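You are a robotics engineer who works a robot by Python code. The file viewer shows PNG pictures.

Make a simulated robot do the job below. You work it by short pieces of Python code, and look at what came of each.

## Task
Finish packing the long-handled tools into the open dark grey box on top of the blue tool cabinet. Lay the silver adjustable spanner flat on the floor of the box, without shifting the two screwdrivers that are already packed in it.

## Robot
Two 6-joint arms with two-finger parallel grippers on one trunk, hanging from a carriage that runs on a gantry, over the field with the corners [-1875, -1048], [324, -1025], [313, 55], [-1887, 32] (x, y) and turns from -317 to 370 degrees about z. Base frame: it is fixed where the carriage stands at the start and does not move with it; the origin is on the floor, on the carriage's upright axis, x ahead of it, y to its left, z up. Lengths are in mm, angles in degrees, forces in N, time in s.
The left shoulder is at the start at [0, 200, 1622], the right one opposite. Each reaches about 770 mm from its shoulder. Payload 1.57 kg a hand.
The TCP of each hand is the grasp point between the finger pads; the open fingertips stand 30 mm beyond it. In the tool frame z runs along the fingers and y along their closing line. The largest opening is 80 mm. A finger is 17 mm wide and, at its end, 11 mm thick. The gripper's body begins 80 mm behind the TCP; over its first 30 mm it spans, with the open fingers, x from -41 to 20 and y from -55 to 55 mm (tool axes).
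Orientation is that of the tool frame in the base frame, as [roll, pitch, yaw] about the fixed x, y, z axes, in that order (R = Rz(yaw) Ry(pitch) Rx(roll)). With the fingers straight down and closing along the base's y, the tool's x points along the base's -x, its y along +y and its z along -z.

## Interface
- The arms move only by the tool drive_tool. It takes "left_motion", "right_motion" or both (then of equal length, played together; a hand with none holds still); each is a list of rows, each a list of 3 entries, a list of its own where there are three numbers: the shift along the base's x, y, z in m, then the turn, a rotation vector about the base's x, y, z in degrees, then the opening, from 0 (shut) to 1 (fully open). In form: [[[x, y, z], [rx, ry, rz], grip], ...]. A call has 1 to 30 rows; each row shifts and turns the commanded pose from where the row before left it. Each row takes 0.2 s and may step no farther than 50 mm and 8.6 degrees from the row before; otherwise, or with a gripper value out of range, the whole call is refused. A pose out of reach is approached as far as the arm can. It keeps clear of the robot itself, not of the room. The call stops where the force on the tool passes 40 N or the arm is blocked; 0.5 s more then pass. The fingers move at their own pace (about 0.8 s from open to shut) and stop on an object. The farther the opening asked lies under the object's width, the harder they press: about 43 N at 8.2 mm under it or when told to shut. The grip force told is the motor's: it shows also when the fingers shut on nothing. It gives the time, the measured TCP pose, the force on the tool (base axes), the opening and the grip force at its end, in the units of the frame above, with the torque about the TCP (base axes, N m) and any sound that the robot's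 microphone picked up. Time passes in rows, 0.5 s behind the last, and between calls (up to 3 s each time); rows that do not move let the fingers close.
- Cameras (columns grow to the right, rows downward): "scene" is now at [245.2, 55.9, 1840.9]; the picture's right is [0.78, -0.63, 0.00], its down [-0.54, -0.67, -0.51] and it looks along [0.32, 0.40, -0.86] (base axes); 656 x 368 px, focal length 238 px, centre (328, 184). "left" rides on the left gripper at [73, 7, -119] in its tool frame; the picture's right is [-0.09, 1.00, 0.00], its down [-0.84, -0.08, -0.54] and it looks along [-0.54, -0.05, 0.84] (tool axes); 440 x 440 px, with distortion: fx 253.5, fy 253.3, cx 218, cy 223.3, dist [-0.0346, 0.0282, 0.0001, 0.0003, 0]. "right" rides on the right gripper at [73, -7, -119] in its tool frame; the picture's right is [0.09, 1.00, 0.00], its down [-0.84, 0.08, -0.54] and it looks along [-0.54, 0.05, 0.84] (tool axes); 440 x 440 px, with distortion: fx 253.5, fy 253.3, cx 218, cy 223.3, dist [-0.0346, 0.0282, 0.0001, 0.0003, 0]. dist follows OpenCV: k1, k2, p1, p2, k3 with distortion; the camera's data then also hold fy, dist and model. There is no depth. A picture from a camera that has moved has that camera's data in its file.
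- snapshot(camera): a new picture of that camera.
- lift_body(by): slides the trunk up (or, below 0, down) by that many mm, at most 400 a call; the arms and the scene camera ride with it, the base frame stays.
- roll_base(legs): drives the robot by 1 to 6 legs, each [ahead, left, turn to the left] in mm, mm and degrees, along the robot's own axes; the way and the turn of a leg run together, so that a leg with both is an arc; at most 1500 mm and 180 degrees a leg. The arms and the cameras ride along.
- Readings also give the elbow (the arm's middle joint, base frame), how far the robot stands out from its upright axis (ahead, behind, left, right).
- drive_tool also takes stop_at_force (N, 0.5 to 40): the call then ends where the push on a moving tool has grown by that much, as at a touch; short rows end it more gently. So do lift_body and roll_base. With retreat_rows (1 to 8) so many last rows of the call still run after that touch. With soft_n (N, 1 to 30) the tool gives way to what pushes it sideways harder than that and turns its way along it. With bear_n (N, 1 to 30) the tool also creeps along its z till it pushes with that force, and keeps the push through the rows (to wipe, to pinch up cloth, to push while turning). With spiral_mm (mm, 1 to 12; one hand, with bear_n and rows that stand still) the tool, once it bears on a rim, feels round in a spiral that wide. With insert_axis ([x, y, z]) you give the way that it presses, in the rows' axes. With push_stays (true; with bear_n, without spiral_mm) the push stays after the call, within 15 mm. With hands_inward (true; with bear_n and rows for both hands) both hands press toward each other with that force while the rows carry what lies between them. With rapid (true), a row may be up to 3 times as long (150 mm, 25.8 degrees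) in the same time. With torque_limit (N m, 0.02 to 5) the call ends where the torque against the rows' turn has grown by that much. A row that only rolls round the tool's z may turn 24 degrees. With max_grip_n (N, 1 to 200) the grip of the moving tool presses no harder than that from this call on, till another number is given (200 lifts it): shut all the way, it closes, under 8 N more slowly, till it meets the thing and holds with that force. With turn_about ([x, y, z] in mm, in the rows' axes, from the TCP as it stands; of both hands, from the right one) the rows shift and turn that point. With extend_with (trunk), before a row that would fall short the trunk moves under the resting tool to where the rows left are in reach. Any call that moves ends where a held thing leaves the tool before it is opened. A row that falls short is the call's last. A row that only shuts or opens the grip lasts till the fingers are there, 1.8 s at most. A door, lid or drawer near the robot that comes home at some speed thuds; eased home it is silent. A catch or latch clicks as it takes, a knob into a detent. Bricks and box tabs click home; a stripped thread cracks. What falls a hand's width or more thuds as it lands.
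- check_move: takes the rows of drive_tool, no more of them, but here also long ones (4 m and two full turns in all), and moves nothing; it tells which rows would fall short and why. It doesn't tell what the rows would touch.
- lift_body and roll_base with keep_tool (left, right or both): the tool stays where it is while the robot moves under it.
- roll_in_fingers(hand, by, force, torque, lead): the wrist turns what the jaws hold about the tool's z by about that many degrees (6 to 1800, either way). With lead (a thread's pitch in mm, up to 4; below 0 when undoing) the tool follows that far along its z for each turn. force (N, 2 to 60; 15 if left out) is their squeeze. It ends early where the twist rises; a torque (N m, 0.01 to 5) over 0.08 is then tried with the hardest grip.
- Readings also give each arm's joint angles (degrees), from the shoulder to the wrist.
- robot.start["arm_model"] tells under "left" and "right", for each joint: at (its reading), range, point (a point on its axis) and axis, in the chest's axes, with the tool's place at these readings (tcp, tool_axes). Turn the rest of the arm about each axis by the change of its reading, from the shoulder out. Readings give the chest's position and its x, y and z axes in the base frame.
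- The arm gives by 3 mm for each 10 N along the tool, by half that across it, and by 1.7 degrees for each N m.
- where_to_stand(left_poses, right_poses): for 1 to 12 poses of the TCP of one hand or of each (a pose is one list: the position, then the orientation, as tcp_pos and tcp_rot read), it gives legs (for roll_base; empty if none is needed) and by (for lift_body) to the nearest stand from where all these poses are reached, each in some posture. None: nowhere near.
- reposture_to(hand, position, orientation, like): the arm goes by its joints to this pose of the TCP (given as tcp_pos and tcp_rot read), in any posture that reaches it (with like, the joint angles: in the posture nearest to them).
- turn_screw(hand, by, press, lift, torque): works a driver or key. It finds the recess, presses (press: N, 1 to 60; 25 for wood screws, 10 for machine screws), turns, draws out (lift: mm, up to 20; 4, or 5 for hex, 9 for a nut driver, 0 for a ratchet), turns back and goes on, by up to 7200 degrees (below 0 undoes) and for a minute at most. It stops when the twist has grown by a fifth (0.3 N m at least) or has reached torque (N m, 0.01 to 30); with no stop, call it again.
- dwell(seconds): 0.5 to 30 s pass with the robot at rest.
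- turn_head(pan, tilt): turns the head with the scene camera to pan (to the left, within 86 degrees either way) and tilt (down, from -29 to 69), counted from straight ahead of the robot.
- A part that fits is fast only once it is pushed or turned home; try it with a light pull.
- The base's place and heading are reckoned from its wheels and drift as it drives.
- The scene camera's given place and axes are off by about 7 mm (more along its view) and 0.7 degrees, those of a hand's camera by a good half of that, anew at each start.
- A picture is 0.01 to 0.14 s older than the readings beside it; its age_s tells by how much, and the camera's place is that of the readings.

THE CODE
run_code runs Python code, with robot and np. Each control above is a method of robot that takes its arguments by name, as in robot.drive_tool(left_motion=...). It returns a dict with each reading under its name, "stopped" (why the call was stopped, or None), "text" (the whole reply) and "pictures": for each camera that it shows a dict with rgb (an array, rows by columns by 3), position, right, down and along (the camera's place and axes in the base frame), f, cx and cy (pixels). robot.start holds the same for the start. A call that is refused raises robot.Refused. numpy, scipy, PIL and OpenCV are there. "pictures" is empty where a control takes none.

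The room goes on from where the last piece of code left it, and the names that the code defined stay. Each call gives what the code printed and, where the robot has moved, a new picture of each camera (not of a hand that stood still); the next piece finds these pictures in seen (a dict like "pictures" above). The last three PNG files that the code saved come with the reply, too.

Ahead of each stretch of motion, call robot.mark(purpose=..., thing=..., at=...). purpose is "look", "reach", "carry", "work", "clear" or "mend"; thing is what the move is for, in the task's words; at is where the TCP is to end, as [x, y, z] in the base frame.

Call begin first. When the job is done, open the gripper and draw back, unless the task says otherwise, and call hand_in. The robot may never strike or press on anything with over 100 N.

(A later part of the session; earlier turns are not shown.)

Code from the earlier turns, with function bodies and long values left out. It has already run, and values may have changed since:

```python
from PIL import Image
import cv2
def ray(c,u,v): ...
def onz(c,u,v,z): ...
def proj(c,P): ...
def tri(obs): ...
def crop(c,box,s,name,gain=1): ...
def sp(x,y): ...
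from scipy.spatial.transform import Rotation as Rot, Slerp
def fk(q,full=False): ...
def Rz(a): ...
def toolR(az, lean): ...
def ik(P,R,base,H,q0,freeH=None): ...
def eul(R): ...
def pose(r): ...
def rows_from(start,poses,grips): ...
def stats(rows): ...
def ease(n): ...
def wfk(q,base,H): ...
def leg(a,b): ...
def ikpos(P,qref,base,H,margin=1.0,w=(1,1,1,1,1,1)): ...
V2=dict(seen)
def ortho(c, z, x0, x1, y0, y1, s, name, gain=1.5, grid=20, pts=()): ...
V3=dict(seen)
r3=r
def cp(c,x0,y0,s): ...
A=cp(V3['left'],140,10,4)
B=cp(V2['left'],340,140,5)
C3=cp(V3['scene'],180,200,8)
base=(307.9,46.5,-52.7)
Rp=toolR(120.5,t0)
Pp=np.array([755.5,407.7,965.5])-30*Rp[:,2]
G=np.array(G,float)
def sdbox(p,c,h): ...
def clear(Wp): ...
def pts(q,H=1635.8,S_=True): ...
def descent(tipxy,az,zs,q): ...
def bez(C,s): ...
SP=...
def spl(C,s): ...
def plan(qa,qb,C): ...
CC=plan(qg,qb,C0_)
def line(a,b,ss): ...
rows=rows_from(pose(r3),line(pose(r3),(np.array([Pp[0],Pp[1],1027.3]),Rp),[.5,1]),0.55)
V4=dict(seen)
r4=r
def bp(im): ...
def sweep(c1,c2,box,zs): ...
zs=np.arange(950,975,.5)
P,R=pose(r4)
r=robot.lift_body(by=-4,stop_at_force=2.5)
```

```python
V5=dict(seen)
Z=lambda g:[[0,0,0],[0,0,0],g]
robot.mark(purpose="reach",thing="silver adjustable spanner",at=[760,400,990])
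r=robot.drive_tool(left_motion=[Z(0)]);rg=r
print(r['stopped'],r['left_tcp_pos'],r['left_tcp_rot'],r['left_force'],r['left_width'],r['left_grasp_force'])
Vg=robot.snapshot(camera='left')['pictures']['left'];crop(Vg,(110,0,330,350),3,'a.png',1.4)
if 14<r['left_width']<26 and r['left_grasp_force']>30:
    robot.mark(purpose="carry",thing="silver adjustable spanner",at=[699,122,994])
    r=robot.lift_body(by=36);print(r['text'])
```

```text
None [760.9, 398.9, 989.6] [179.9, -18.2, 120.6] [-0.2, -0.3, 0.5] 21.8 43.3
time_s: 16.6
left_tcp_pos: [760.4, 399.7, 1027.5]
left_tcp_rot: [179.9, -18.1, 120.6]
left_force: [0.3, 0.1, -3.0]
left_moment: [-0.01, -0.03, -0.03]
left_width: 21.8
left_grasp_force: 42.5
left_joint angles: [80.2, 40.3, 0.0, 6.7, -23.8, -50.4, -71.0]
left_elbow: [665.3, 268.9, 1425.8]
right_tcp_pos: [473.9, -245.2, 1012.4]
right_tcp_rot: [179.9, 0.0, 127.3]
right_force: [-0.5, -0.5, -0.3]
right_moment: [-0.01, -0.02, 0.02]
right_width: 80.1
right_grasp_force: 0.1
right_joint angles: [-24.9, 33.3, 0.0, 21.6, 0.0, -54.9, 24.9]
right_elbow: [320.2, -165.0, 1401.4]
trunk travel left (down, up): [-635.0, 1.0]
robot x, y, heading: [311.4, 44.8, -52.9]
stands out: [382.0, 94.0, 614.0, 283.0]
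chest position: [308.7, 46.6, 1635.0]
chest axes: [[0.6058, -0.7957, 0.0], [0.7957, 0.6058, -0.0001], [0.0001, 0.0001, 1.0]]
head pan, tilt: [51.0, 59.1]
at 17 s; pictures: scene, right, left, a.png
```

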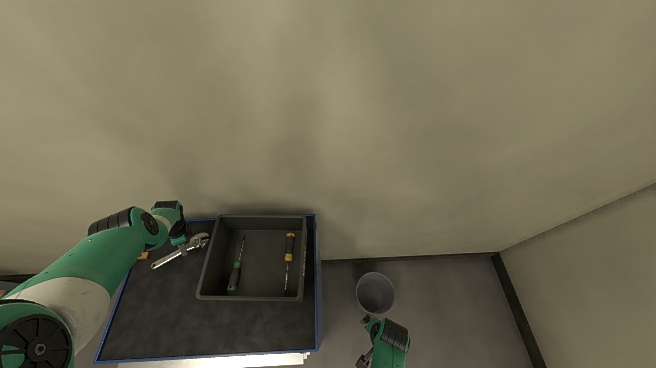

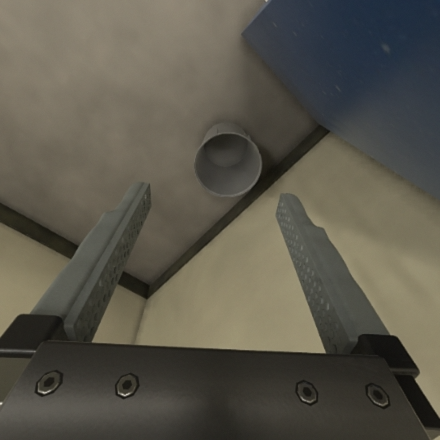

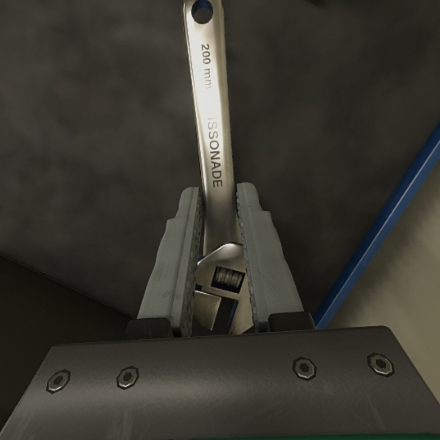

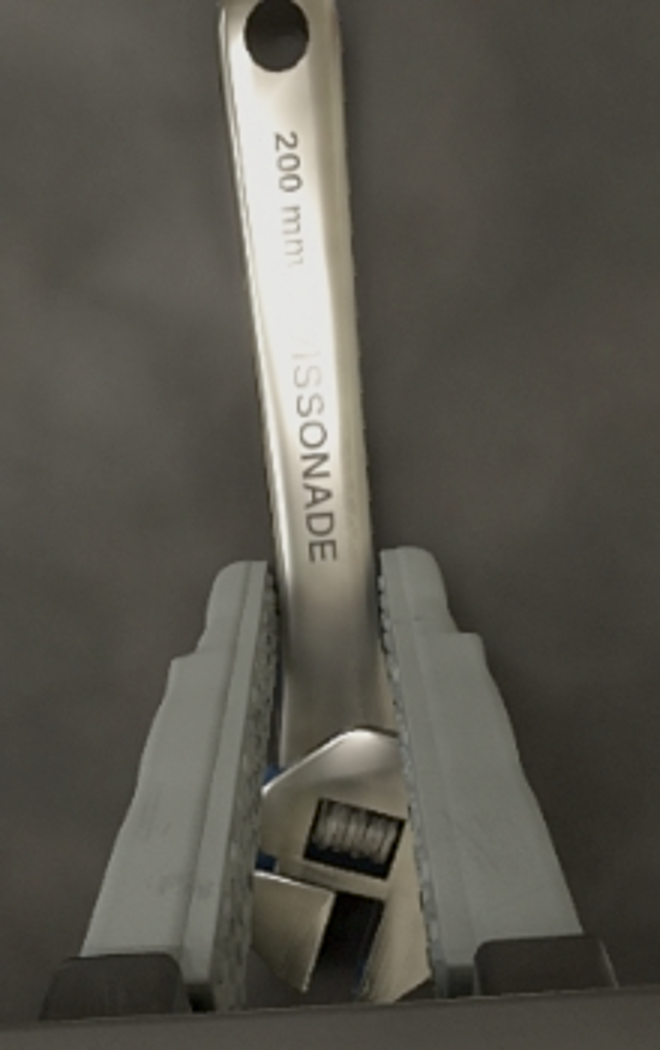

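```python
V6=dict(seen);r6=r
def resample(C,n,H=1635.8):
    s=np.linspace(0,1,400);Q=spl(C,s);PS=[wfk(q,base,H) for q in Q]
    d=[max(np.linalg.norm(b[0]-a[0])/5,Rot.from_matrix(b[1]@a[1].T).magnitude()*57.3) for a,b in zip(PS,PS[1:])]
    L=np.r_[0,np.cumsum(d)]
    v=np.minimum(1,np.minimum(np.arange(1,n+1)/4.,np.arange(n,0,-1)/4.));u=np.cumsum(v)/v.sum()
    return [wfk(q,base,H) for q in spl(C,np.interp(u*L[-1],L,s))]
ps=resample(CC,29)
rows=rows_from(pose(r6),ps,0)
print(stats(rows));print(robot.check_move(left_motion=rows)['text'])
```

```text
(29, np.float64(29.3), np.float64(6.0))
every row is in reach
at 17 s; pictures: scene
```

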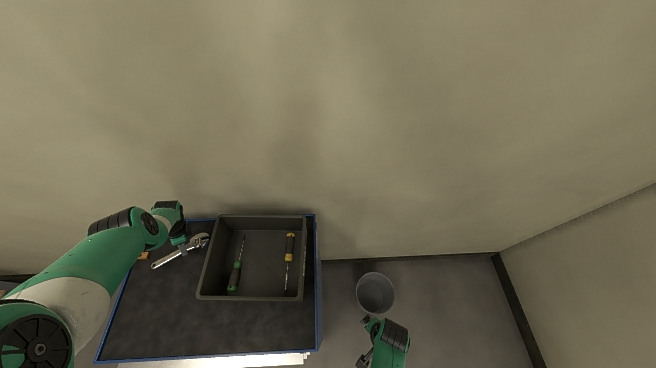

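```python
robot.mark(purpose="carry",thing="silver adjustable spanner",at=[699,122,994])
r=robot.drive_tool(left_motion=rows[:4]);print(r['stopped'],r['left_tcp_pos'],ps[3][0],r['left_joint angles'],r['left_width'])
if not r['stopped'] and r['left_joint angles'][3]>20 and r['left_width']>18:
    r=robot.drive_tool(left_motion=rows[4:]);print(r['text'])
```

```text
None [808.2, 397.4, 1030.2] [ 809.5  397.5 1031.7] [77.8, 26.6, 0.0, 36.2, -20.5, -51.8, -71.5] 21.8
time_s: 23.5
left_tcp_pos: [688.9, 122.0, 1162.7]
left_tcp_rot: [180.0, -41.2, -0.8]
left_force: [0.1, -1.7, -3.1]
left_moment: [-0.01, 0.04, 0.02]
left_width: 21.8
left_grasp_force: 43.1
left_joint angles: [21.9, -35.6, 0.0, 124.5, -24.0, -54.2, -141.9]
left_elbow: [337.5, 244.4, 1370.3]
right_tcp_pos: [473.9, -245.1, 1012.5]
right_tcp_rot: [179.9, 0.0, 127.3]
right_force: [-0.1, -0.5, 0.6]
right_moment: [-0.03, -0.01, 0.02]
right_width: 80.1
right_grasp_force: 0.0
right_joint angles: [-24.9, 33.5, 0.0, 21.0, 0.0, -54.6, 24.9]
right_elbow: [324.0, -160.7, 1402.2]
left joints allow a turn about the tool's z of: [30.0, -310.0]
trunk travel left (down, up): [-635.0, 1.0]
robot x, y, heading: [311.4, 44.8, -52.9]
stands out: [382.0, 206.0, 382.0, 283.0]
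chest position: [308.7, 46.7, 1635.2]
chest axes: [[0.6058, -0.7957, -0.0001], [0.7957, 0.6058, -0.0001], [0.0001, 0.0, 1.0]]
head pan, tilt: [51.0, 59.1]
at 23 s; pictures: scene, left
```

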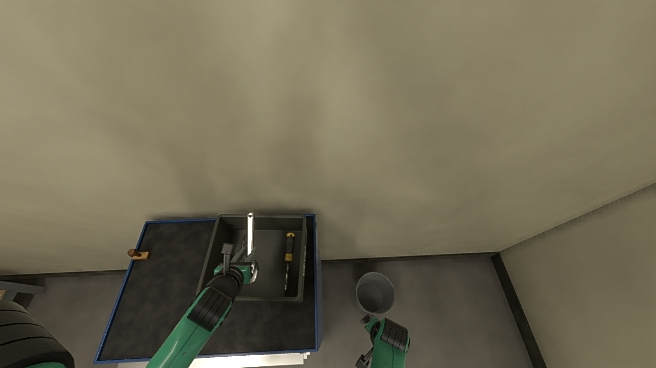

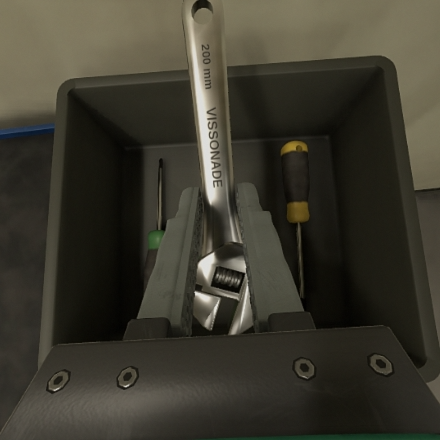

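```python
V7=dict(seen);r7=r
crop(V7['left'],(20,30,440,380),3,'a.png',2.0)
Rq=toolR(-1,18.1);Pq=np.array([708,122,966.])-30*Rq[:,2]
ortho(V7['left'],965,560,880,-60,300,3,'b.png',gain=2.2,pts=SP@Rq.T+Pq)
c=V7['left']
print(tri([(c,69,91),C3(324,135)]),tri([(c,384,67),C3(985,145)]),tri([(c,161,159),C3(521,279)]),tri([(c,297.5,211),C3(869,460)]))
```

```text
(array([ 833.5,  250.7, 1095.7]), [4.6, 4.6]) (array([ 825.8,  -36. , 1086.4]), [0.2, 0.2]) (array([833.8, 217.4, 915.5]), [2.1, 2.1]) (array([721.9,  25.8, 966.2]), [1.3, 1.3])
at 23 s; pictures: a.png, b.png
```

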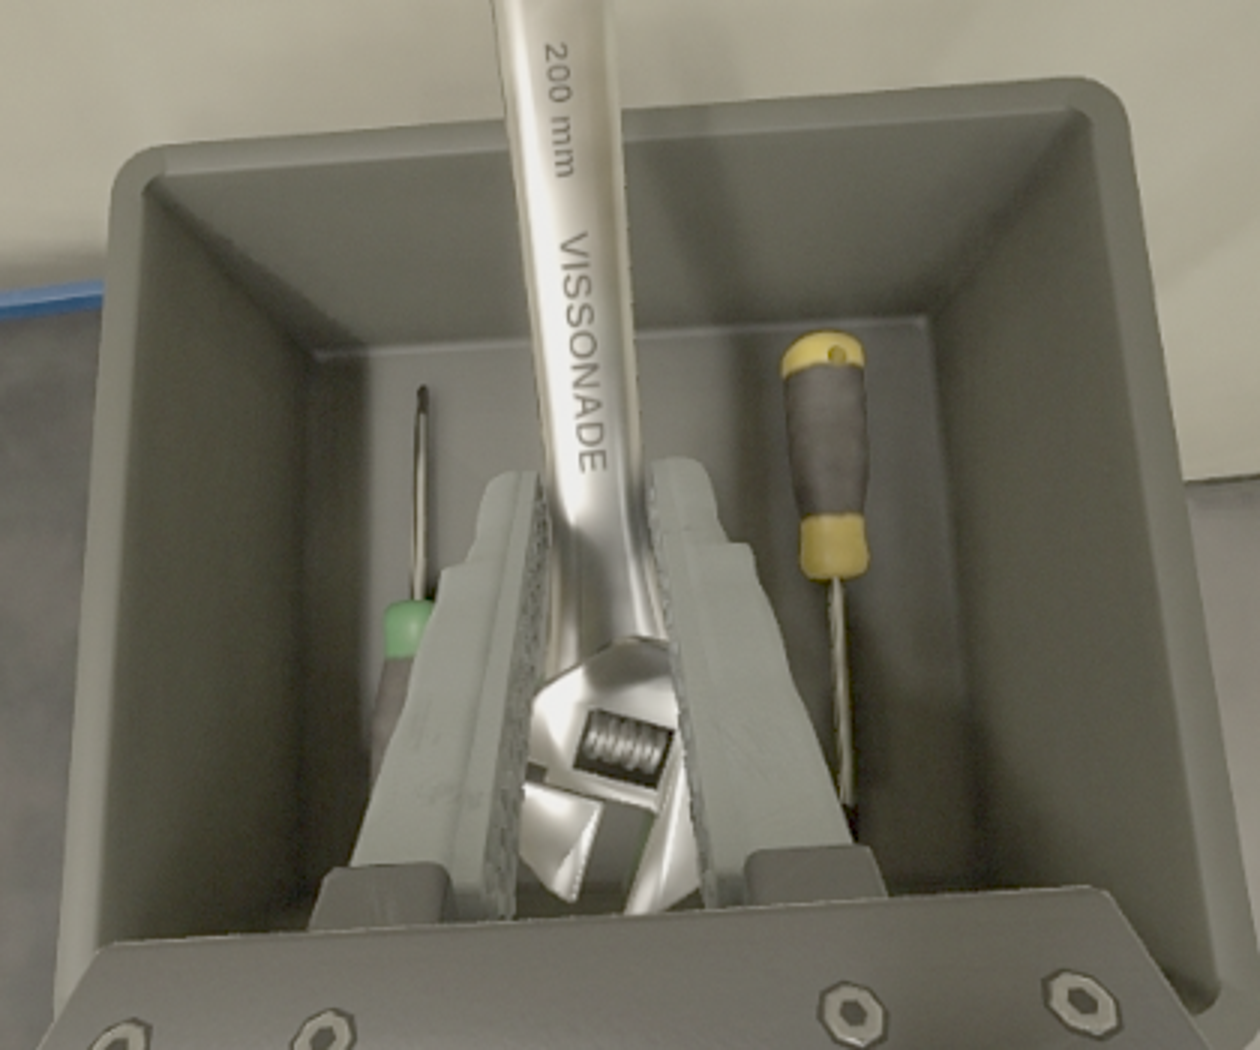

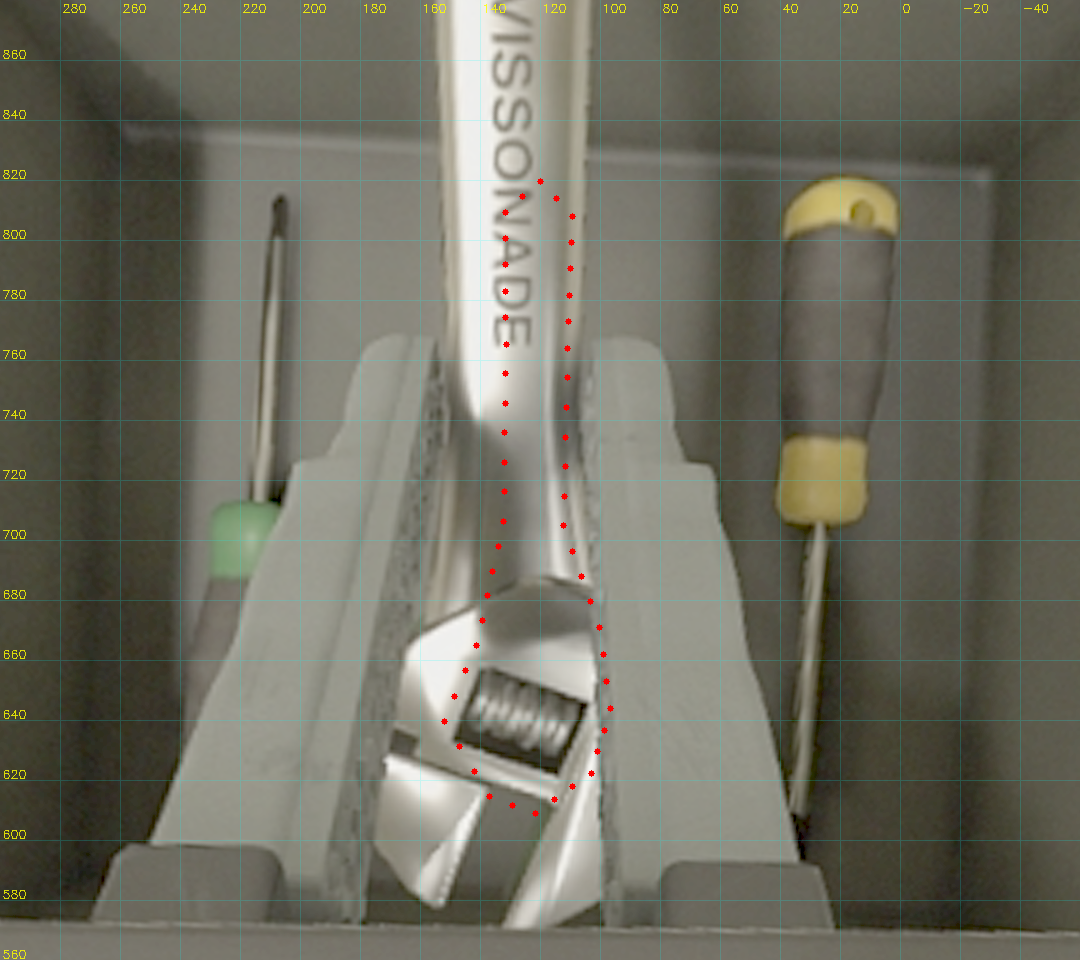

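```python
E=cp(c,20,30,3)
for z in (1070,1080): print(z,[onz(*E(*p),z) for p in [(1218,1008),(1088,108),(147,180)]])
print([onz(*E(*p),965) for p in [(315,357),(930,317)]])
im=ortho(c,965,540,680,-70,60,6,None,gain=1,grid=100000).astype('f4').mean(2)
im=cv2.GaussianBlur(im,(0,0),3);col=im[:,(60-10)*6:(60+10)*6].mean(1)
print([(680-i//6,round(float(col[i]),1)) for i in range(420,680,12)])
# spanner in the hand, from the grasp picture
Pg,Rg=pose(rg)
Wg=SP@Rp.T+Pp;Wg[:,2]=959
SPg=(Wg-np.array([760.5,400,989.8]))@Rg
for tx in (701,703):
    Rq=toolR(-1.5,18.1);Pq=np.array([tx,118,965.])-30*Rq[:,2];w=SPg@Rq.T+Pq;print(tx,w.min(0),w.max(0))
```

```text
1070 [array([ 564.8,  -32.6, 1070. ]), array([ 839.6,  -46.4, 1070. ]), array([ 854.8,  272.9, 1070. ])]
1080 [array([ 569.1,  -26.2, 1080. ]), array([ 832. ,  -39.4, 1080. ]), array([ 846.5,  266.2, 1080. ])]
[array([835.2, 258.4, 965. ]), array([822.7, -32. , 965. ])]
[(610, 11.3), (608, 11.2), (606, 11.1), (604, 11.2), (602, 11.0), (600, 11.1), (598, 10.8), (596, 10.8), (594, 10.7), (592, 10.4), (590, 10.2), (588, 9.9), (586, 9.5), (584, 9.5), (582, 9.2), (580, 8.6), (578, 7.6), (576, 6.1), (574, 5.5), (572, 5.7), (570, 19.3), (568, 35.0)]
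701 [601.6  93.7 962.5] [812.2 149.1 962.9]
703 [603.6  93.7 962.5] [814.2 149.1 962.9]
at 23 s; pictures: none, as the robot has not moved
```

```python
def inbox(z,xy=(701.5,118),az=-1.5):
    l=np.interp(z,[975,990,1000,1020,1040,1060,1080,1100,1120,1140],[18.1,20,21.7,24.8,27.8,30.7,33.5,36.2,38.9,41.5])
    R=toolR(az,l);return np.array([*xy,z])-30*R[:,2],R
ps2=[]
for s in ease(14):
    k=min(1,s*3);ps2.append(inbox(1140+(974-1140)*s,(708-6.5*k,122-4*k),-1-.5*k))
rows=rows_from(ps[-1],ps2,0)
fin=[[[0,0,-0.0015],[0,0,0],0]]*9
ck=robot.check_move(left_motion=rows+fin)['text'];print(stats(rows),ck)
if 'every row' in ck:
    robot.mark(purpose="carry",thing="silver adjustable spanner",at=[692,118,994])
    r=robot.drive_tool(left_motion=rows);print(r['stopped'],r['left_tcp_pos'],r['left_tcp_rot'],r['left_force'],r['left_moment'],r['left_width'])
    if not r['stopped'] and r['left_force'][2]<-1.2:
        r=robot.drive_tool(left_motion=fin,stop_at_force=3.5);print(r['text'])
```

```text
(14, np.float64(17.1), np.float64(2.6)) every row is in reach
None [691.4, 118.0, 1002.2] [-179.7, -18.2, -1.4] [0.3, 1.0, -3.3] [0.01, 0.04, 0.0] 21.8
time_s: 28.5
left_tcp_pos: [692.8, 117.3, 995.7]
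left_tcp_rot: [-179.7, -18.1, -1.4]
left_force: [-0.6, 0.8, -3.1]
left_moment: [0.01, 0.0, -0.02]
left_width: 21.8
left_grasp_force: 43.2
left_joint angles: [35.1, -13.8, 0.0, 80.7, -6.9, -49.8, -160.2]
left_elbow: [427.7, 178.7, 1332.9]
right_tcp_pos: [474.0, -245.1, 1012.4]
right_tcp_rot: [179.9, 0.0, 127.3]
right_force: [0.3, -0.2, 0.5]
right_moment: [0.02, -0.02, 0.01]
right_width: 80.1
right_grasp_force: 0.1
right_joint angles: [-24.9, 33.5, 0.0, 21.0, 0.0, -54.6, 24.9]
right_elbow: [321.8, -165.0, 1399.5]
left joints allow a turn about the tool's z of: [10.0, -330.0]
trunk travel left (down, up): [-635.0, 1.0]
robot x, y, heading: [311.4, 44.8, -52.9]
stands out: [382.0, 104.0, 389.0, 283.0]
chest position: [308.7, 46.7, 1635.2]
chest axes: [[0.6057, -0.7957, 0.0], [0.7957, 0.6057, -0.0001], [0.0001, 0.0, 1.0]]
head pan, tilt: [51.0, 59.1]
stopped in row 7 (left hand): the force on the tool changed by as much as was asked; the commanded pose now lies on the row's line, as far along as the tool got
at 28 s; pictures: scene, left
```

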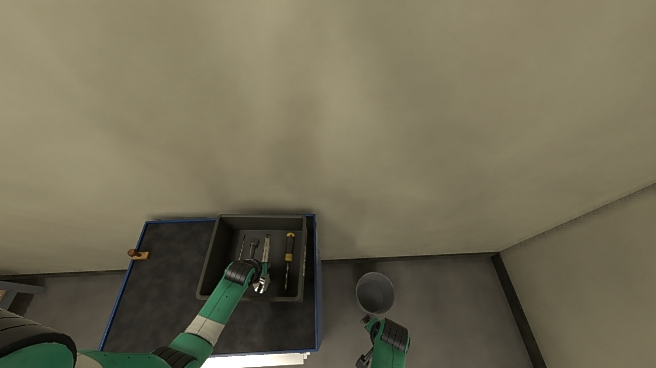

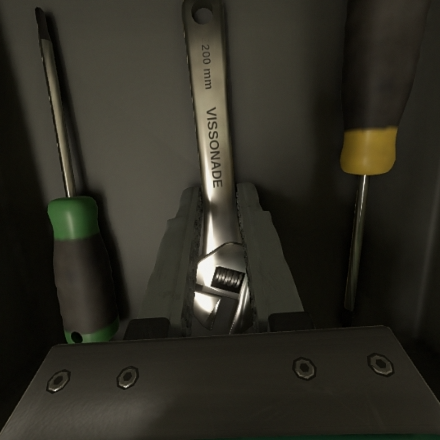

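```python
V8=dict(seen);r8=r
crop(V8['left'],(0,0,440,360),2,'a.png',2.2)
crop(V8['scene'],(180,200,325,315),8,'b.png',1.7)
print(tri([(V8['left'],43,8),(c,161,159)]),tri([(V8['left'],368,130),(c,297.5,201.5)]))
```

```text
(array([814.1, 204.5, 968.4]), [2.0, 2.0]) (array([731. ,  27.3, 975.6]), [0.4, 0.4])
at 28 s; pictures: a.png, b.png
```

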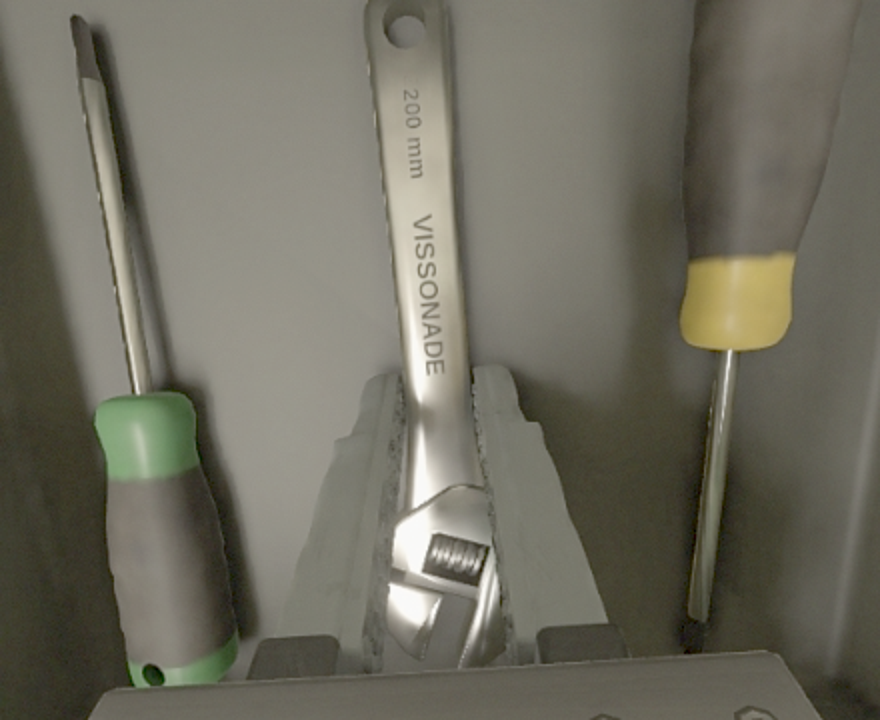

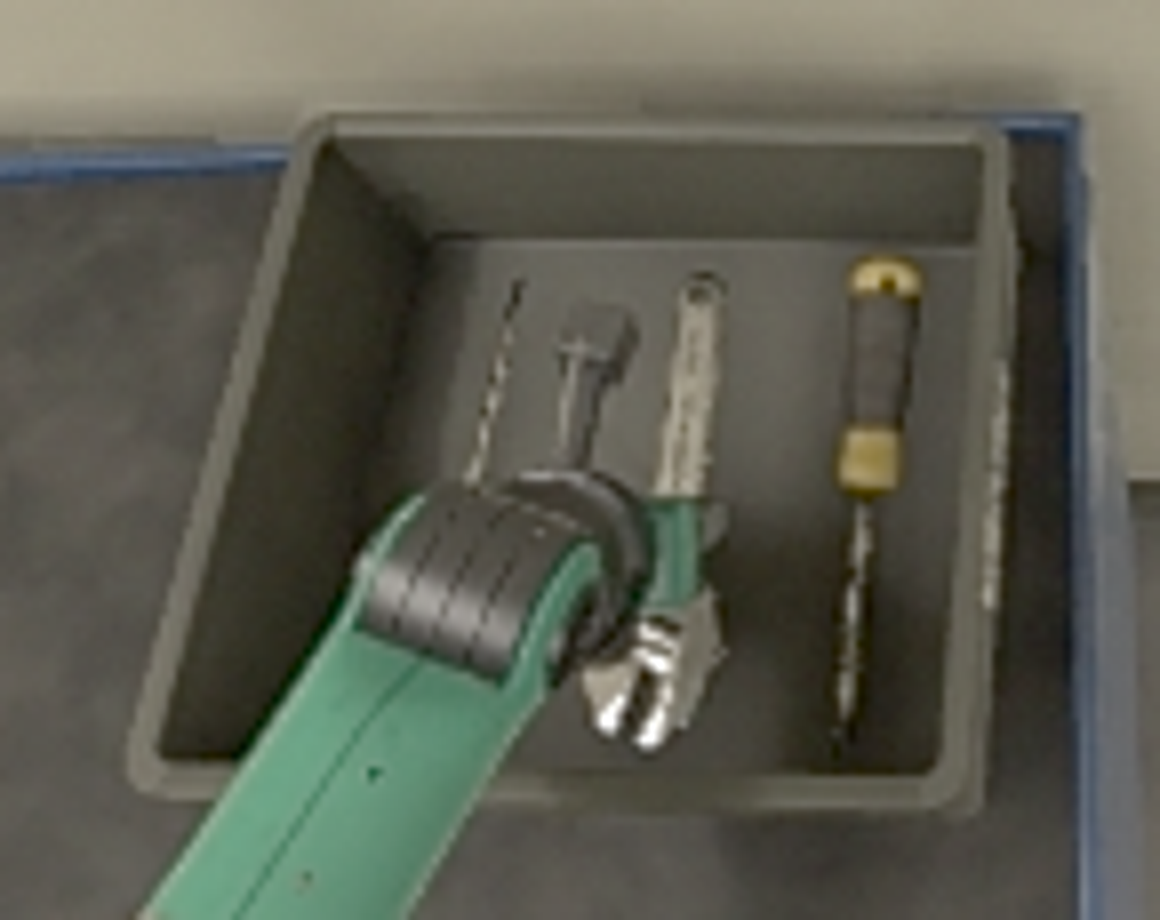

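```python
P8,R8=pose(r8);st=(P8+[0,0,-1.5],R8);tip=st[0]+30*R8[:,2]
ps3=[]
for s in ease(12):
    z=tip[2]+(1180-tip[2])*s;k=max(0,(z-1050)/130)**2
    l=np.interp(z,[975,990,1000,1020,1060,1100,1140,1180],[18.1,20,21.7,24.8,30.7,36.2,41.5,47])
    R=toolR(-1.4,l);ps3.append((np.array([tip[0]-40*k,tip[1]+25*k,z])-30*R[:,2],R))
up=rows_from(st,ps3,0.58)
print([round(clear(G@R.T+p)[0].min()) for p,R in ps3])
pre=[[[0,0,-0.0015],[0,0,0],0]]
ck=robot.check_move(left_motion=pre+[Z(.58)]+up)['text'];print(stats(up),ck)
if 'every row' in ck:
    robot.mark(purpose="carry",thing="silver adjustable spanner",at=[693,117,994])
    r=robot.drive_tool(left_motion=pre);print(r['stopped'],r['left_tcp_pos'],r['left_force'])
    robot.mark(purpose="clear",thing="silver adjustable spanner",at=ps3[-1][0].round().tolist())
    r=robot.drive_tool(left_motion=[Z(.58)]+up);print(r['text'])
```

```text
[29, 32, 32, 34, 46, 63, 82, 94, 101, 105, 110, 112]
(12, np.float64(26.3), np.float64(3.8)) left hand would fall short: row 13 (row 13: joint 5 at its end (1 is at the shoulder); short by 8.0 mm and 1.0 degrees; another posture of the arm reaches the last pose; with extend_with the robot looks for a place from which the rows are in reach)
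at 28 s; pictures: scene
```

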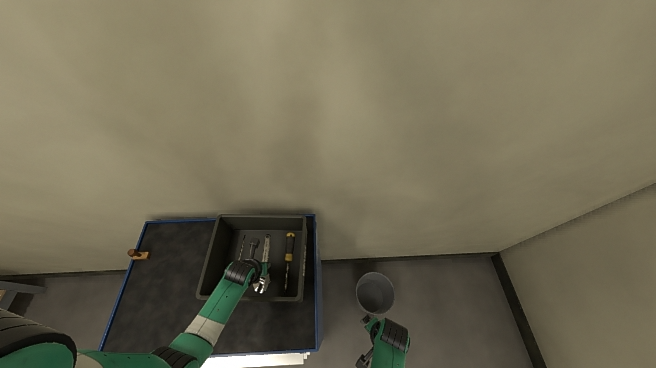

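```python
ps3=[]
for s in ease(12):
    z=tip[2]+(1180-tip[2])*s;k=max(0,(z-1050)/130)**1.5
    l=np.interp(z,[975,990,1000,1020,1060,1100,1140,1180],[18.1,20,21.7,24.8,30.7,36.5,42.5,48.5])
    R=toolR(-1.4+6*k,l);ps3.append((np.array([tip[0]-25*k,tip[1]+35*k,z])-30*R[:,2],R))
up=rows_from(st,ps3,0.58)
q=np.array(r8['left_joint angles'])
for p,R in ps3:
    q,_,e=ik(p,R,base,1635.3,q);print(q,round(e,1))
ck=robot.check_move(left_motion=pre+[Z(.58)]+up)['text'];print(stats(up),ck)
if 'every row' in ck:
    robot.mark(purpose="carry",thing="silver adjustable spanner",at=[693,117,994])
    r=robot.drive_tool(left_motion=pre);print(r['stopped'],r['left_tcp_pos'],r['left_force'])
    robot.mark(purpose="clear",thing="silver adjustable spanner",at=ps3[-1][0].round().tolist())
    r=robot.drive_tool(left_motion=[Z(.58)]+up);print(r['text'])
```

```text
[  35.5  -14.     0.    81.4   -6.3  -50.2 -160.9] 0.0
[  35.2  -15.6    0.    85.6   -6.6  -51.9 -160.7] 0.0
[  34.   -18.6    0.    91.5   -7.9  -52.4 -159. ] 0.0
[  32.3  -22.2    0.    98.1  -10.   -52.5 -156.5] 0.0
[  30.1  -25.8    0.   104.7  -12.7  -52.6 -153.4] 0.0
[  27.5  -29.7    0.   111.2  -16.2  -52.4 -149.2] 0.0
[  24.5  -33.8    0.   117.2  -20.8  -52.2 -143.5] 0.0
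[  20.1  -37.8    0.   122.2  -26.9  -52.5 -135.8] 0.0
[  14.1  -41.3    0.   126.2  -33.7  -54.5 -126.5] 0.0
[  11.1  -44.2    0.   129.1  -38.1  -55.  -121.1] 3.2
[  10.   -46.2    0.   130.9  -40.5  -55.  -118.3] 6.3
[   9.7  -46.9    0.   131.5  -41.4  -55.  -117.4] 7.5
(12, np.float64(26.6), np.float64(4.0)) left hand would fall short: row 13 (row 13: joint 5 at its end (1 is at the shoulder); short by 13.0 mm and 2.0 degrees; another posture of the arm reaches the last pose; with extend_with the robot looks for a place from which the rows are in reach)
at 28 s; pictures: scene
```

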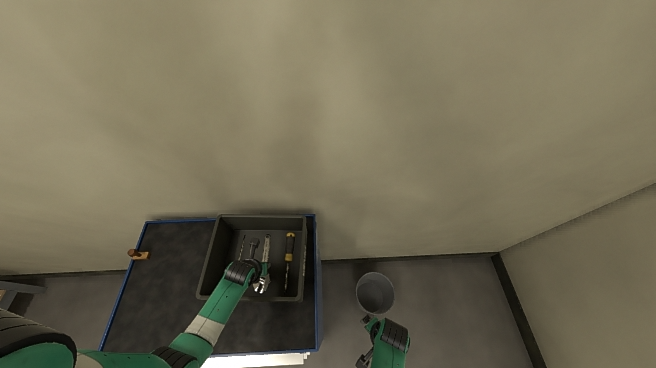

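```python
qa,_,_=ik(st[0],st[1],base,1635.3,np.array(r8['left_joint angles']))
Cq=np.array([qa,[33,-21,0,98,-9,-54,-158],[31,-33,0,118,-14,-51,-152],[32,-46,0,131,-14,-51,-152]])
ps3=[wfk(q,base,1635.3) for q in bez(Cq,ease(12))]
up=rows_from(st,ps3,0.58)
tips=np.array([p+30*R[:,2] for p,R in ps3]);print(tips)
cl=[round(clear(G@R.T+p)[0].min()) for p,R in ps3];print(cl)
ck=robot.check_move(left_motion=pre+[Z(.58)]+up)['text'];print(stats(up),ck)
if 'every row' in ck and min(cl)>24 and np.abs(tips[:2,:2]-tip[:2]).max()<3:
    robot.mark(purpose="carry",thing="silver adjustable spanner",at=[693,117,994])
    r=robot.drive_tool(left_motion=pre);print(r['stopped'],r['left_tcp_pos'],r['left_force'])
    robot.mark(purpose="clear",thing="silver adjustable spanner",at=ps3[-1][0].round().tolist())
    r=robot.drive_tool(left_motion=[Z(.58)]+up);print(r['text'])
```

```text
[[ 702.6  117.1  968.7]
 [ 703.8  116.8  977.4]
 [ 705.1  116.8  991.1]
 [ 705.3  117.5 1009.3]
 [ 703.7  119.6 1031. ]
 [ 699.4  123.  1054.7]
 [ 692.2  127.7 1078.5]
 [ 682.8  133.2 1100.2]
 [ 672.2  138.9 1118.1]
 [ 662.1  143.9 1131.1]
 [ 654.6  147.4 1138.9]
 [ 651.8  148.7 1141.6]]
[28, 30, 34, 33, 38, 50, 67, 76, 78, 75, 74, 74]
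(12, np.float64(25.0), np.float64(3.0)) every row is in reach
None [692.9, 117.3, 995.6] [-0.7, 0.0, 2.2]
time_s: 33.0
left_tcp_pos: [633.9, 149.0, 1167.3]
left_tcp_rot: [177.2, -36.2, 2.4]
left_force: [0.8, -0.1, -1.1]
left_moment: [-0.02, -0.01, 0.02]
left_width: 47.1
left_grasp_force: 0.0
left_joint angles: [31.7, -46.1, 0.0, 131.3, -14.2, -51.1, -151.8]
left_elbow: [284.8, 236.7, 1403.2]
right_tcp_pos: [474.1, -245.1, 1012.5]
right_tcp_rot: [179.9, 0.0, 127.3]
right_force: [-0.4, 0.8, -0.3]
right_moment: [0.03, 0.0, 0.01]
right_width: 80.1
right_grasp_force: 0.0
right_joint angles: [-24.9, 33.6, 0.0, 21.0, 0.0, -54.6, 24.9]
right_elbow: [318.8, -167.1, 1399.3]
left joints allow a turn about the tool's z of: [20.0, -330.0]
trunk travel left (down, up): [-635.0, 1.0]
robot x, y, heading: [311.4, 44.8, -52.9]
stands out: [382.0, 238.0, 361.0, 283.0]
chest position: [308.8, 46.7, 1635.2]
chest axes: [[0.6057, -0.7957, 0.0], [0.7957, 0.6057, 0.0], [0.0, 0.0, 1.0]]
head pan, tilt: [51.0, 59.1]
at 33 s; pictures: scene, left
```

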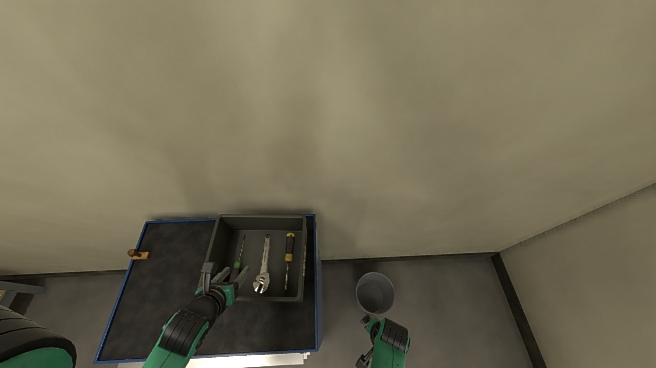

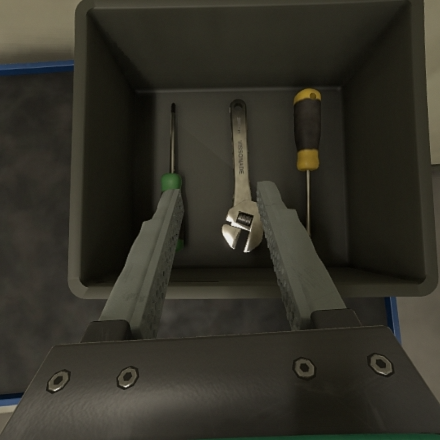

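```python
a=ortho(V3['scene'],970,560,880,-60,300,2,None,gain=1.8);b=ortho(seen['scene'],970,560,880,-60,300,2,None,gain=1.8)
Image.fromarray(np.hstack([a,b])).save('a.png')
a=ortho(V7['left'],972,560,880,-60,300,2,None,gain=2);b=ortho(seen['left'],972,560,880,-60,300,2,None,gain=2)
Image.fromarray(np.hstack([a,b])).save('b.png')
```

```text
at 33 s; pictures: a.png, b.png
```

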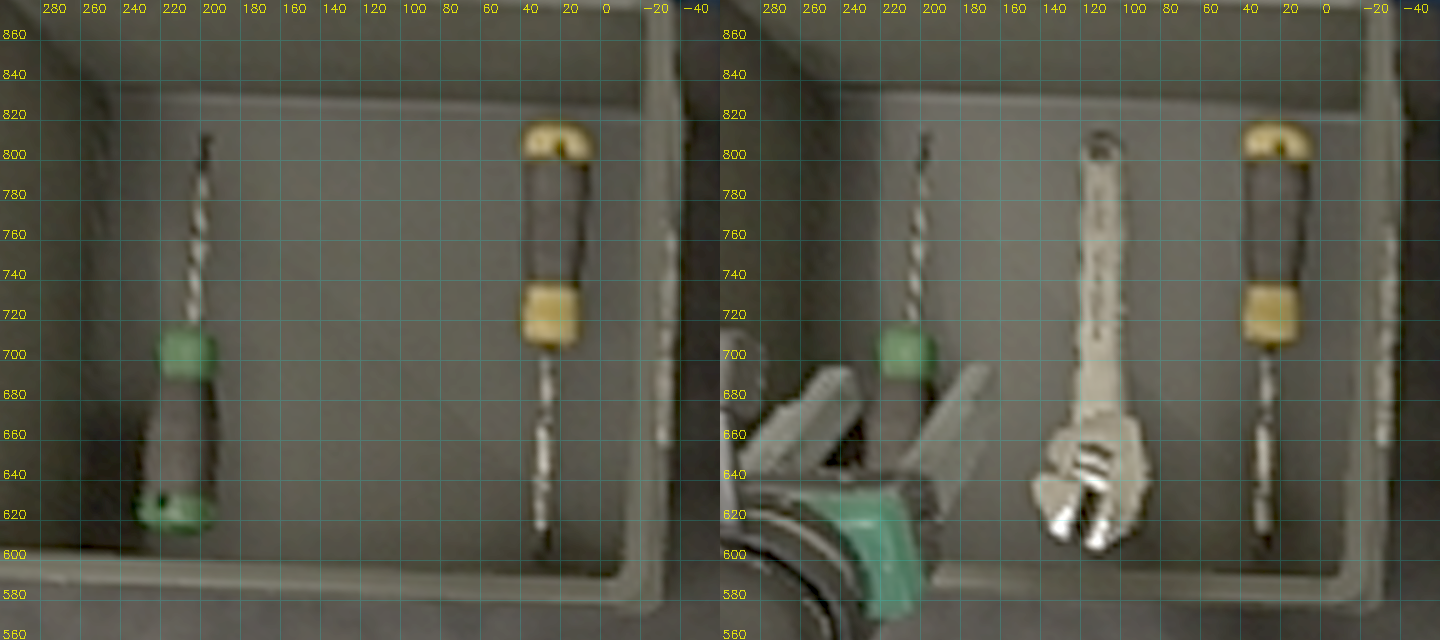

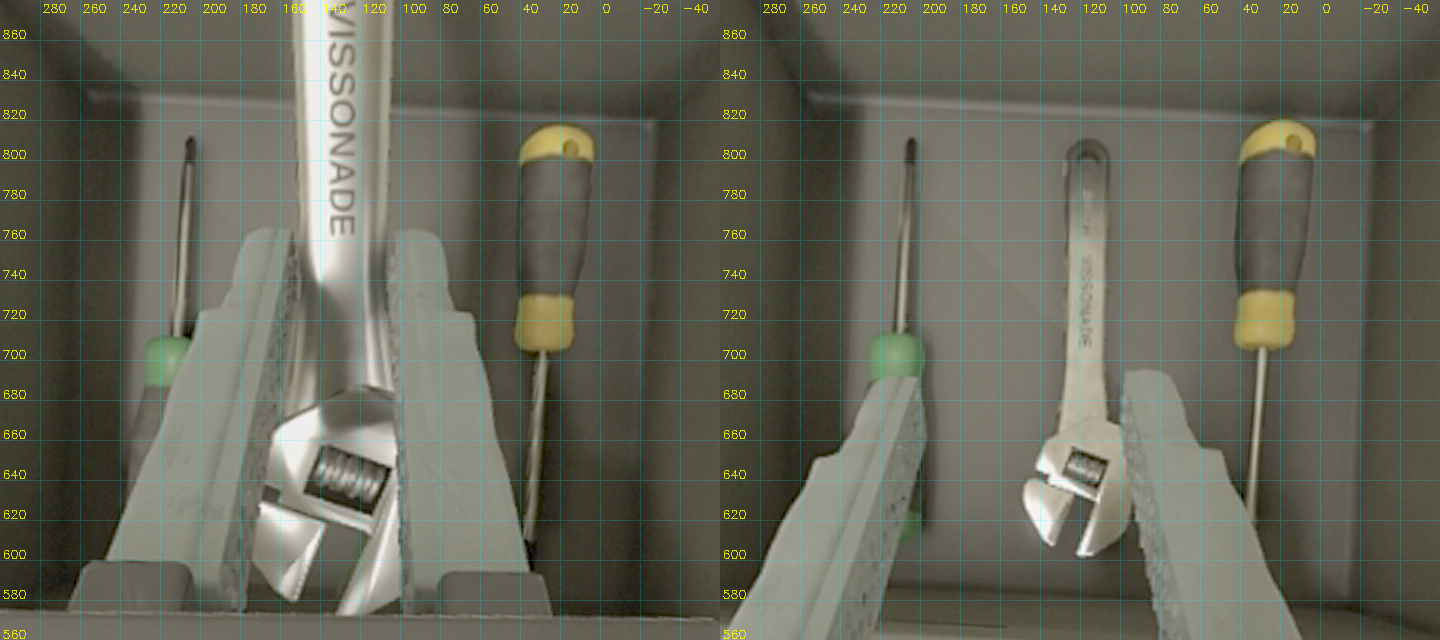

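Request:
hand_in()

```text
Handed in.
```

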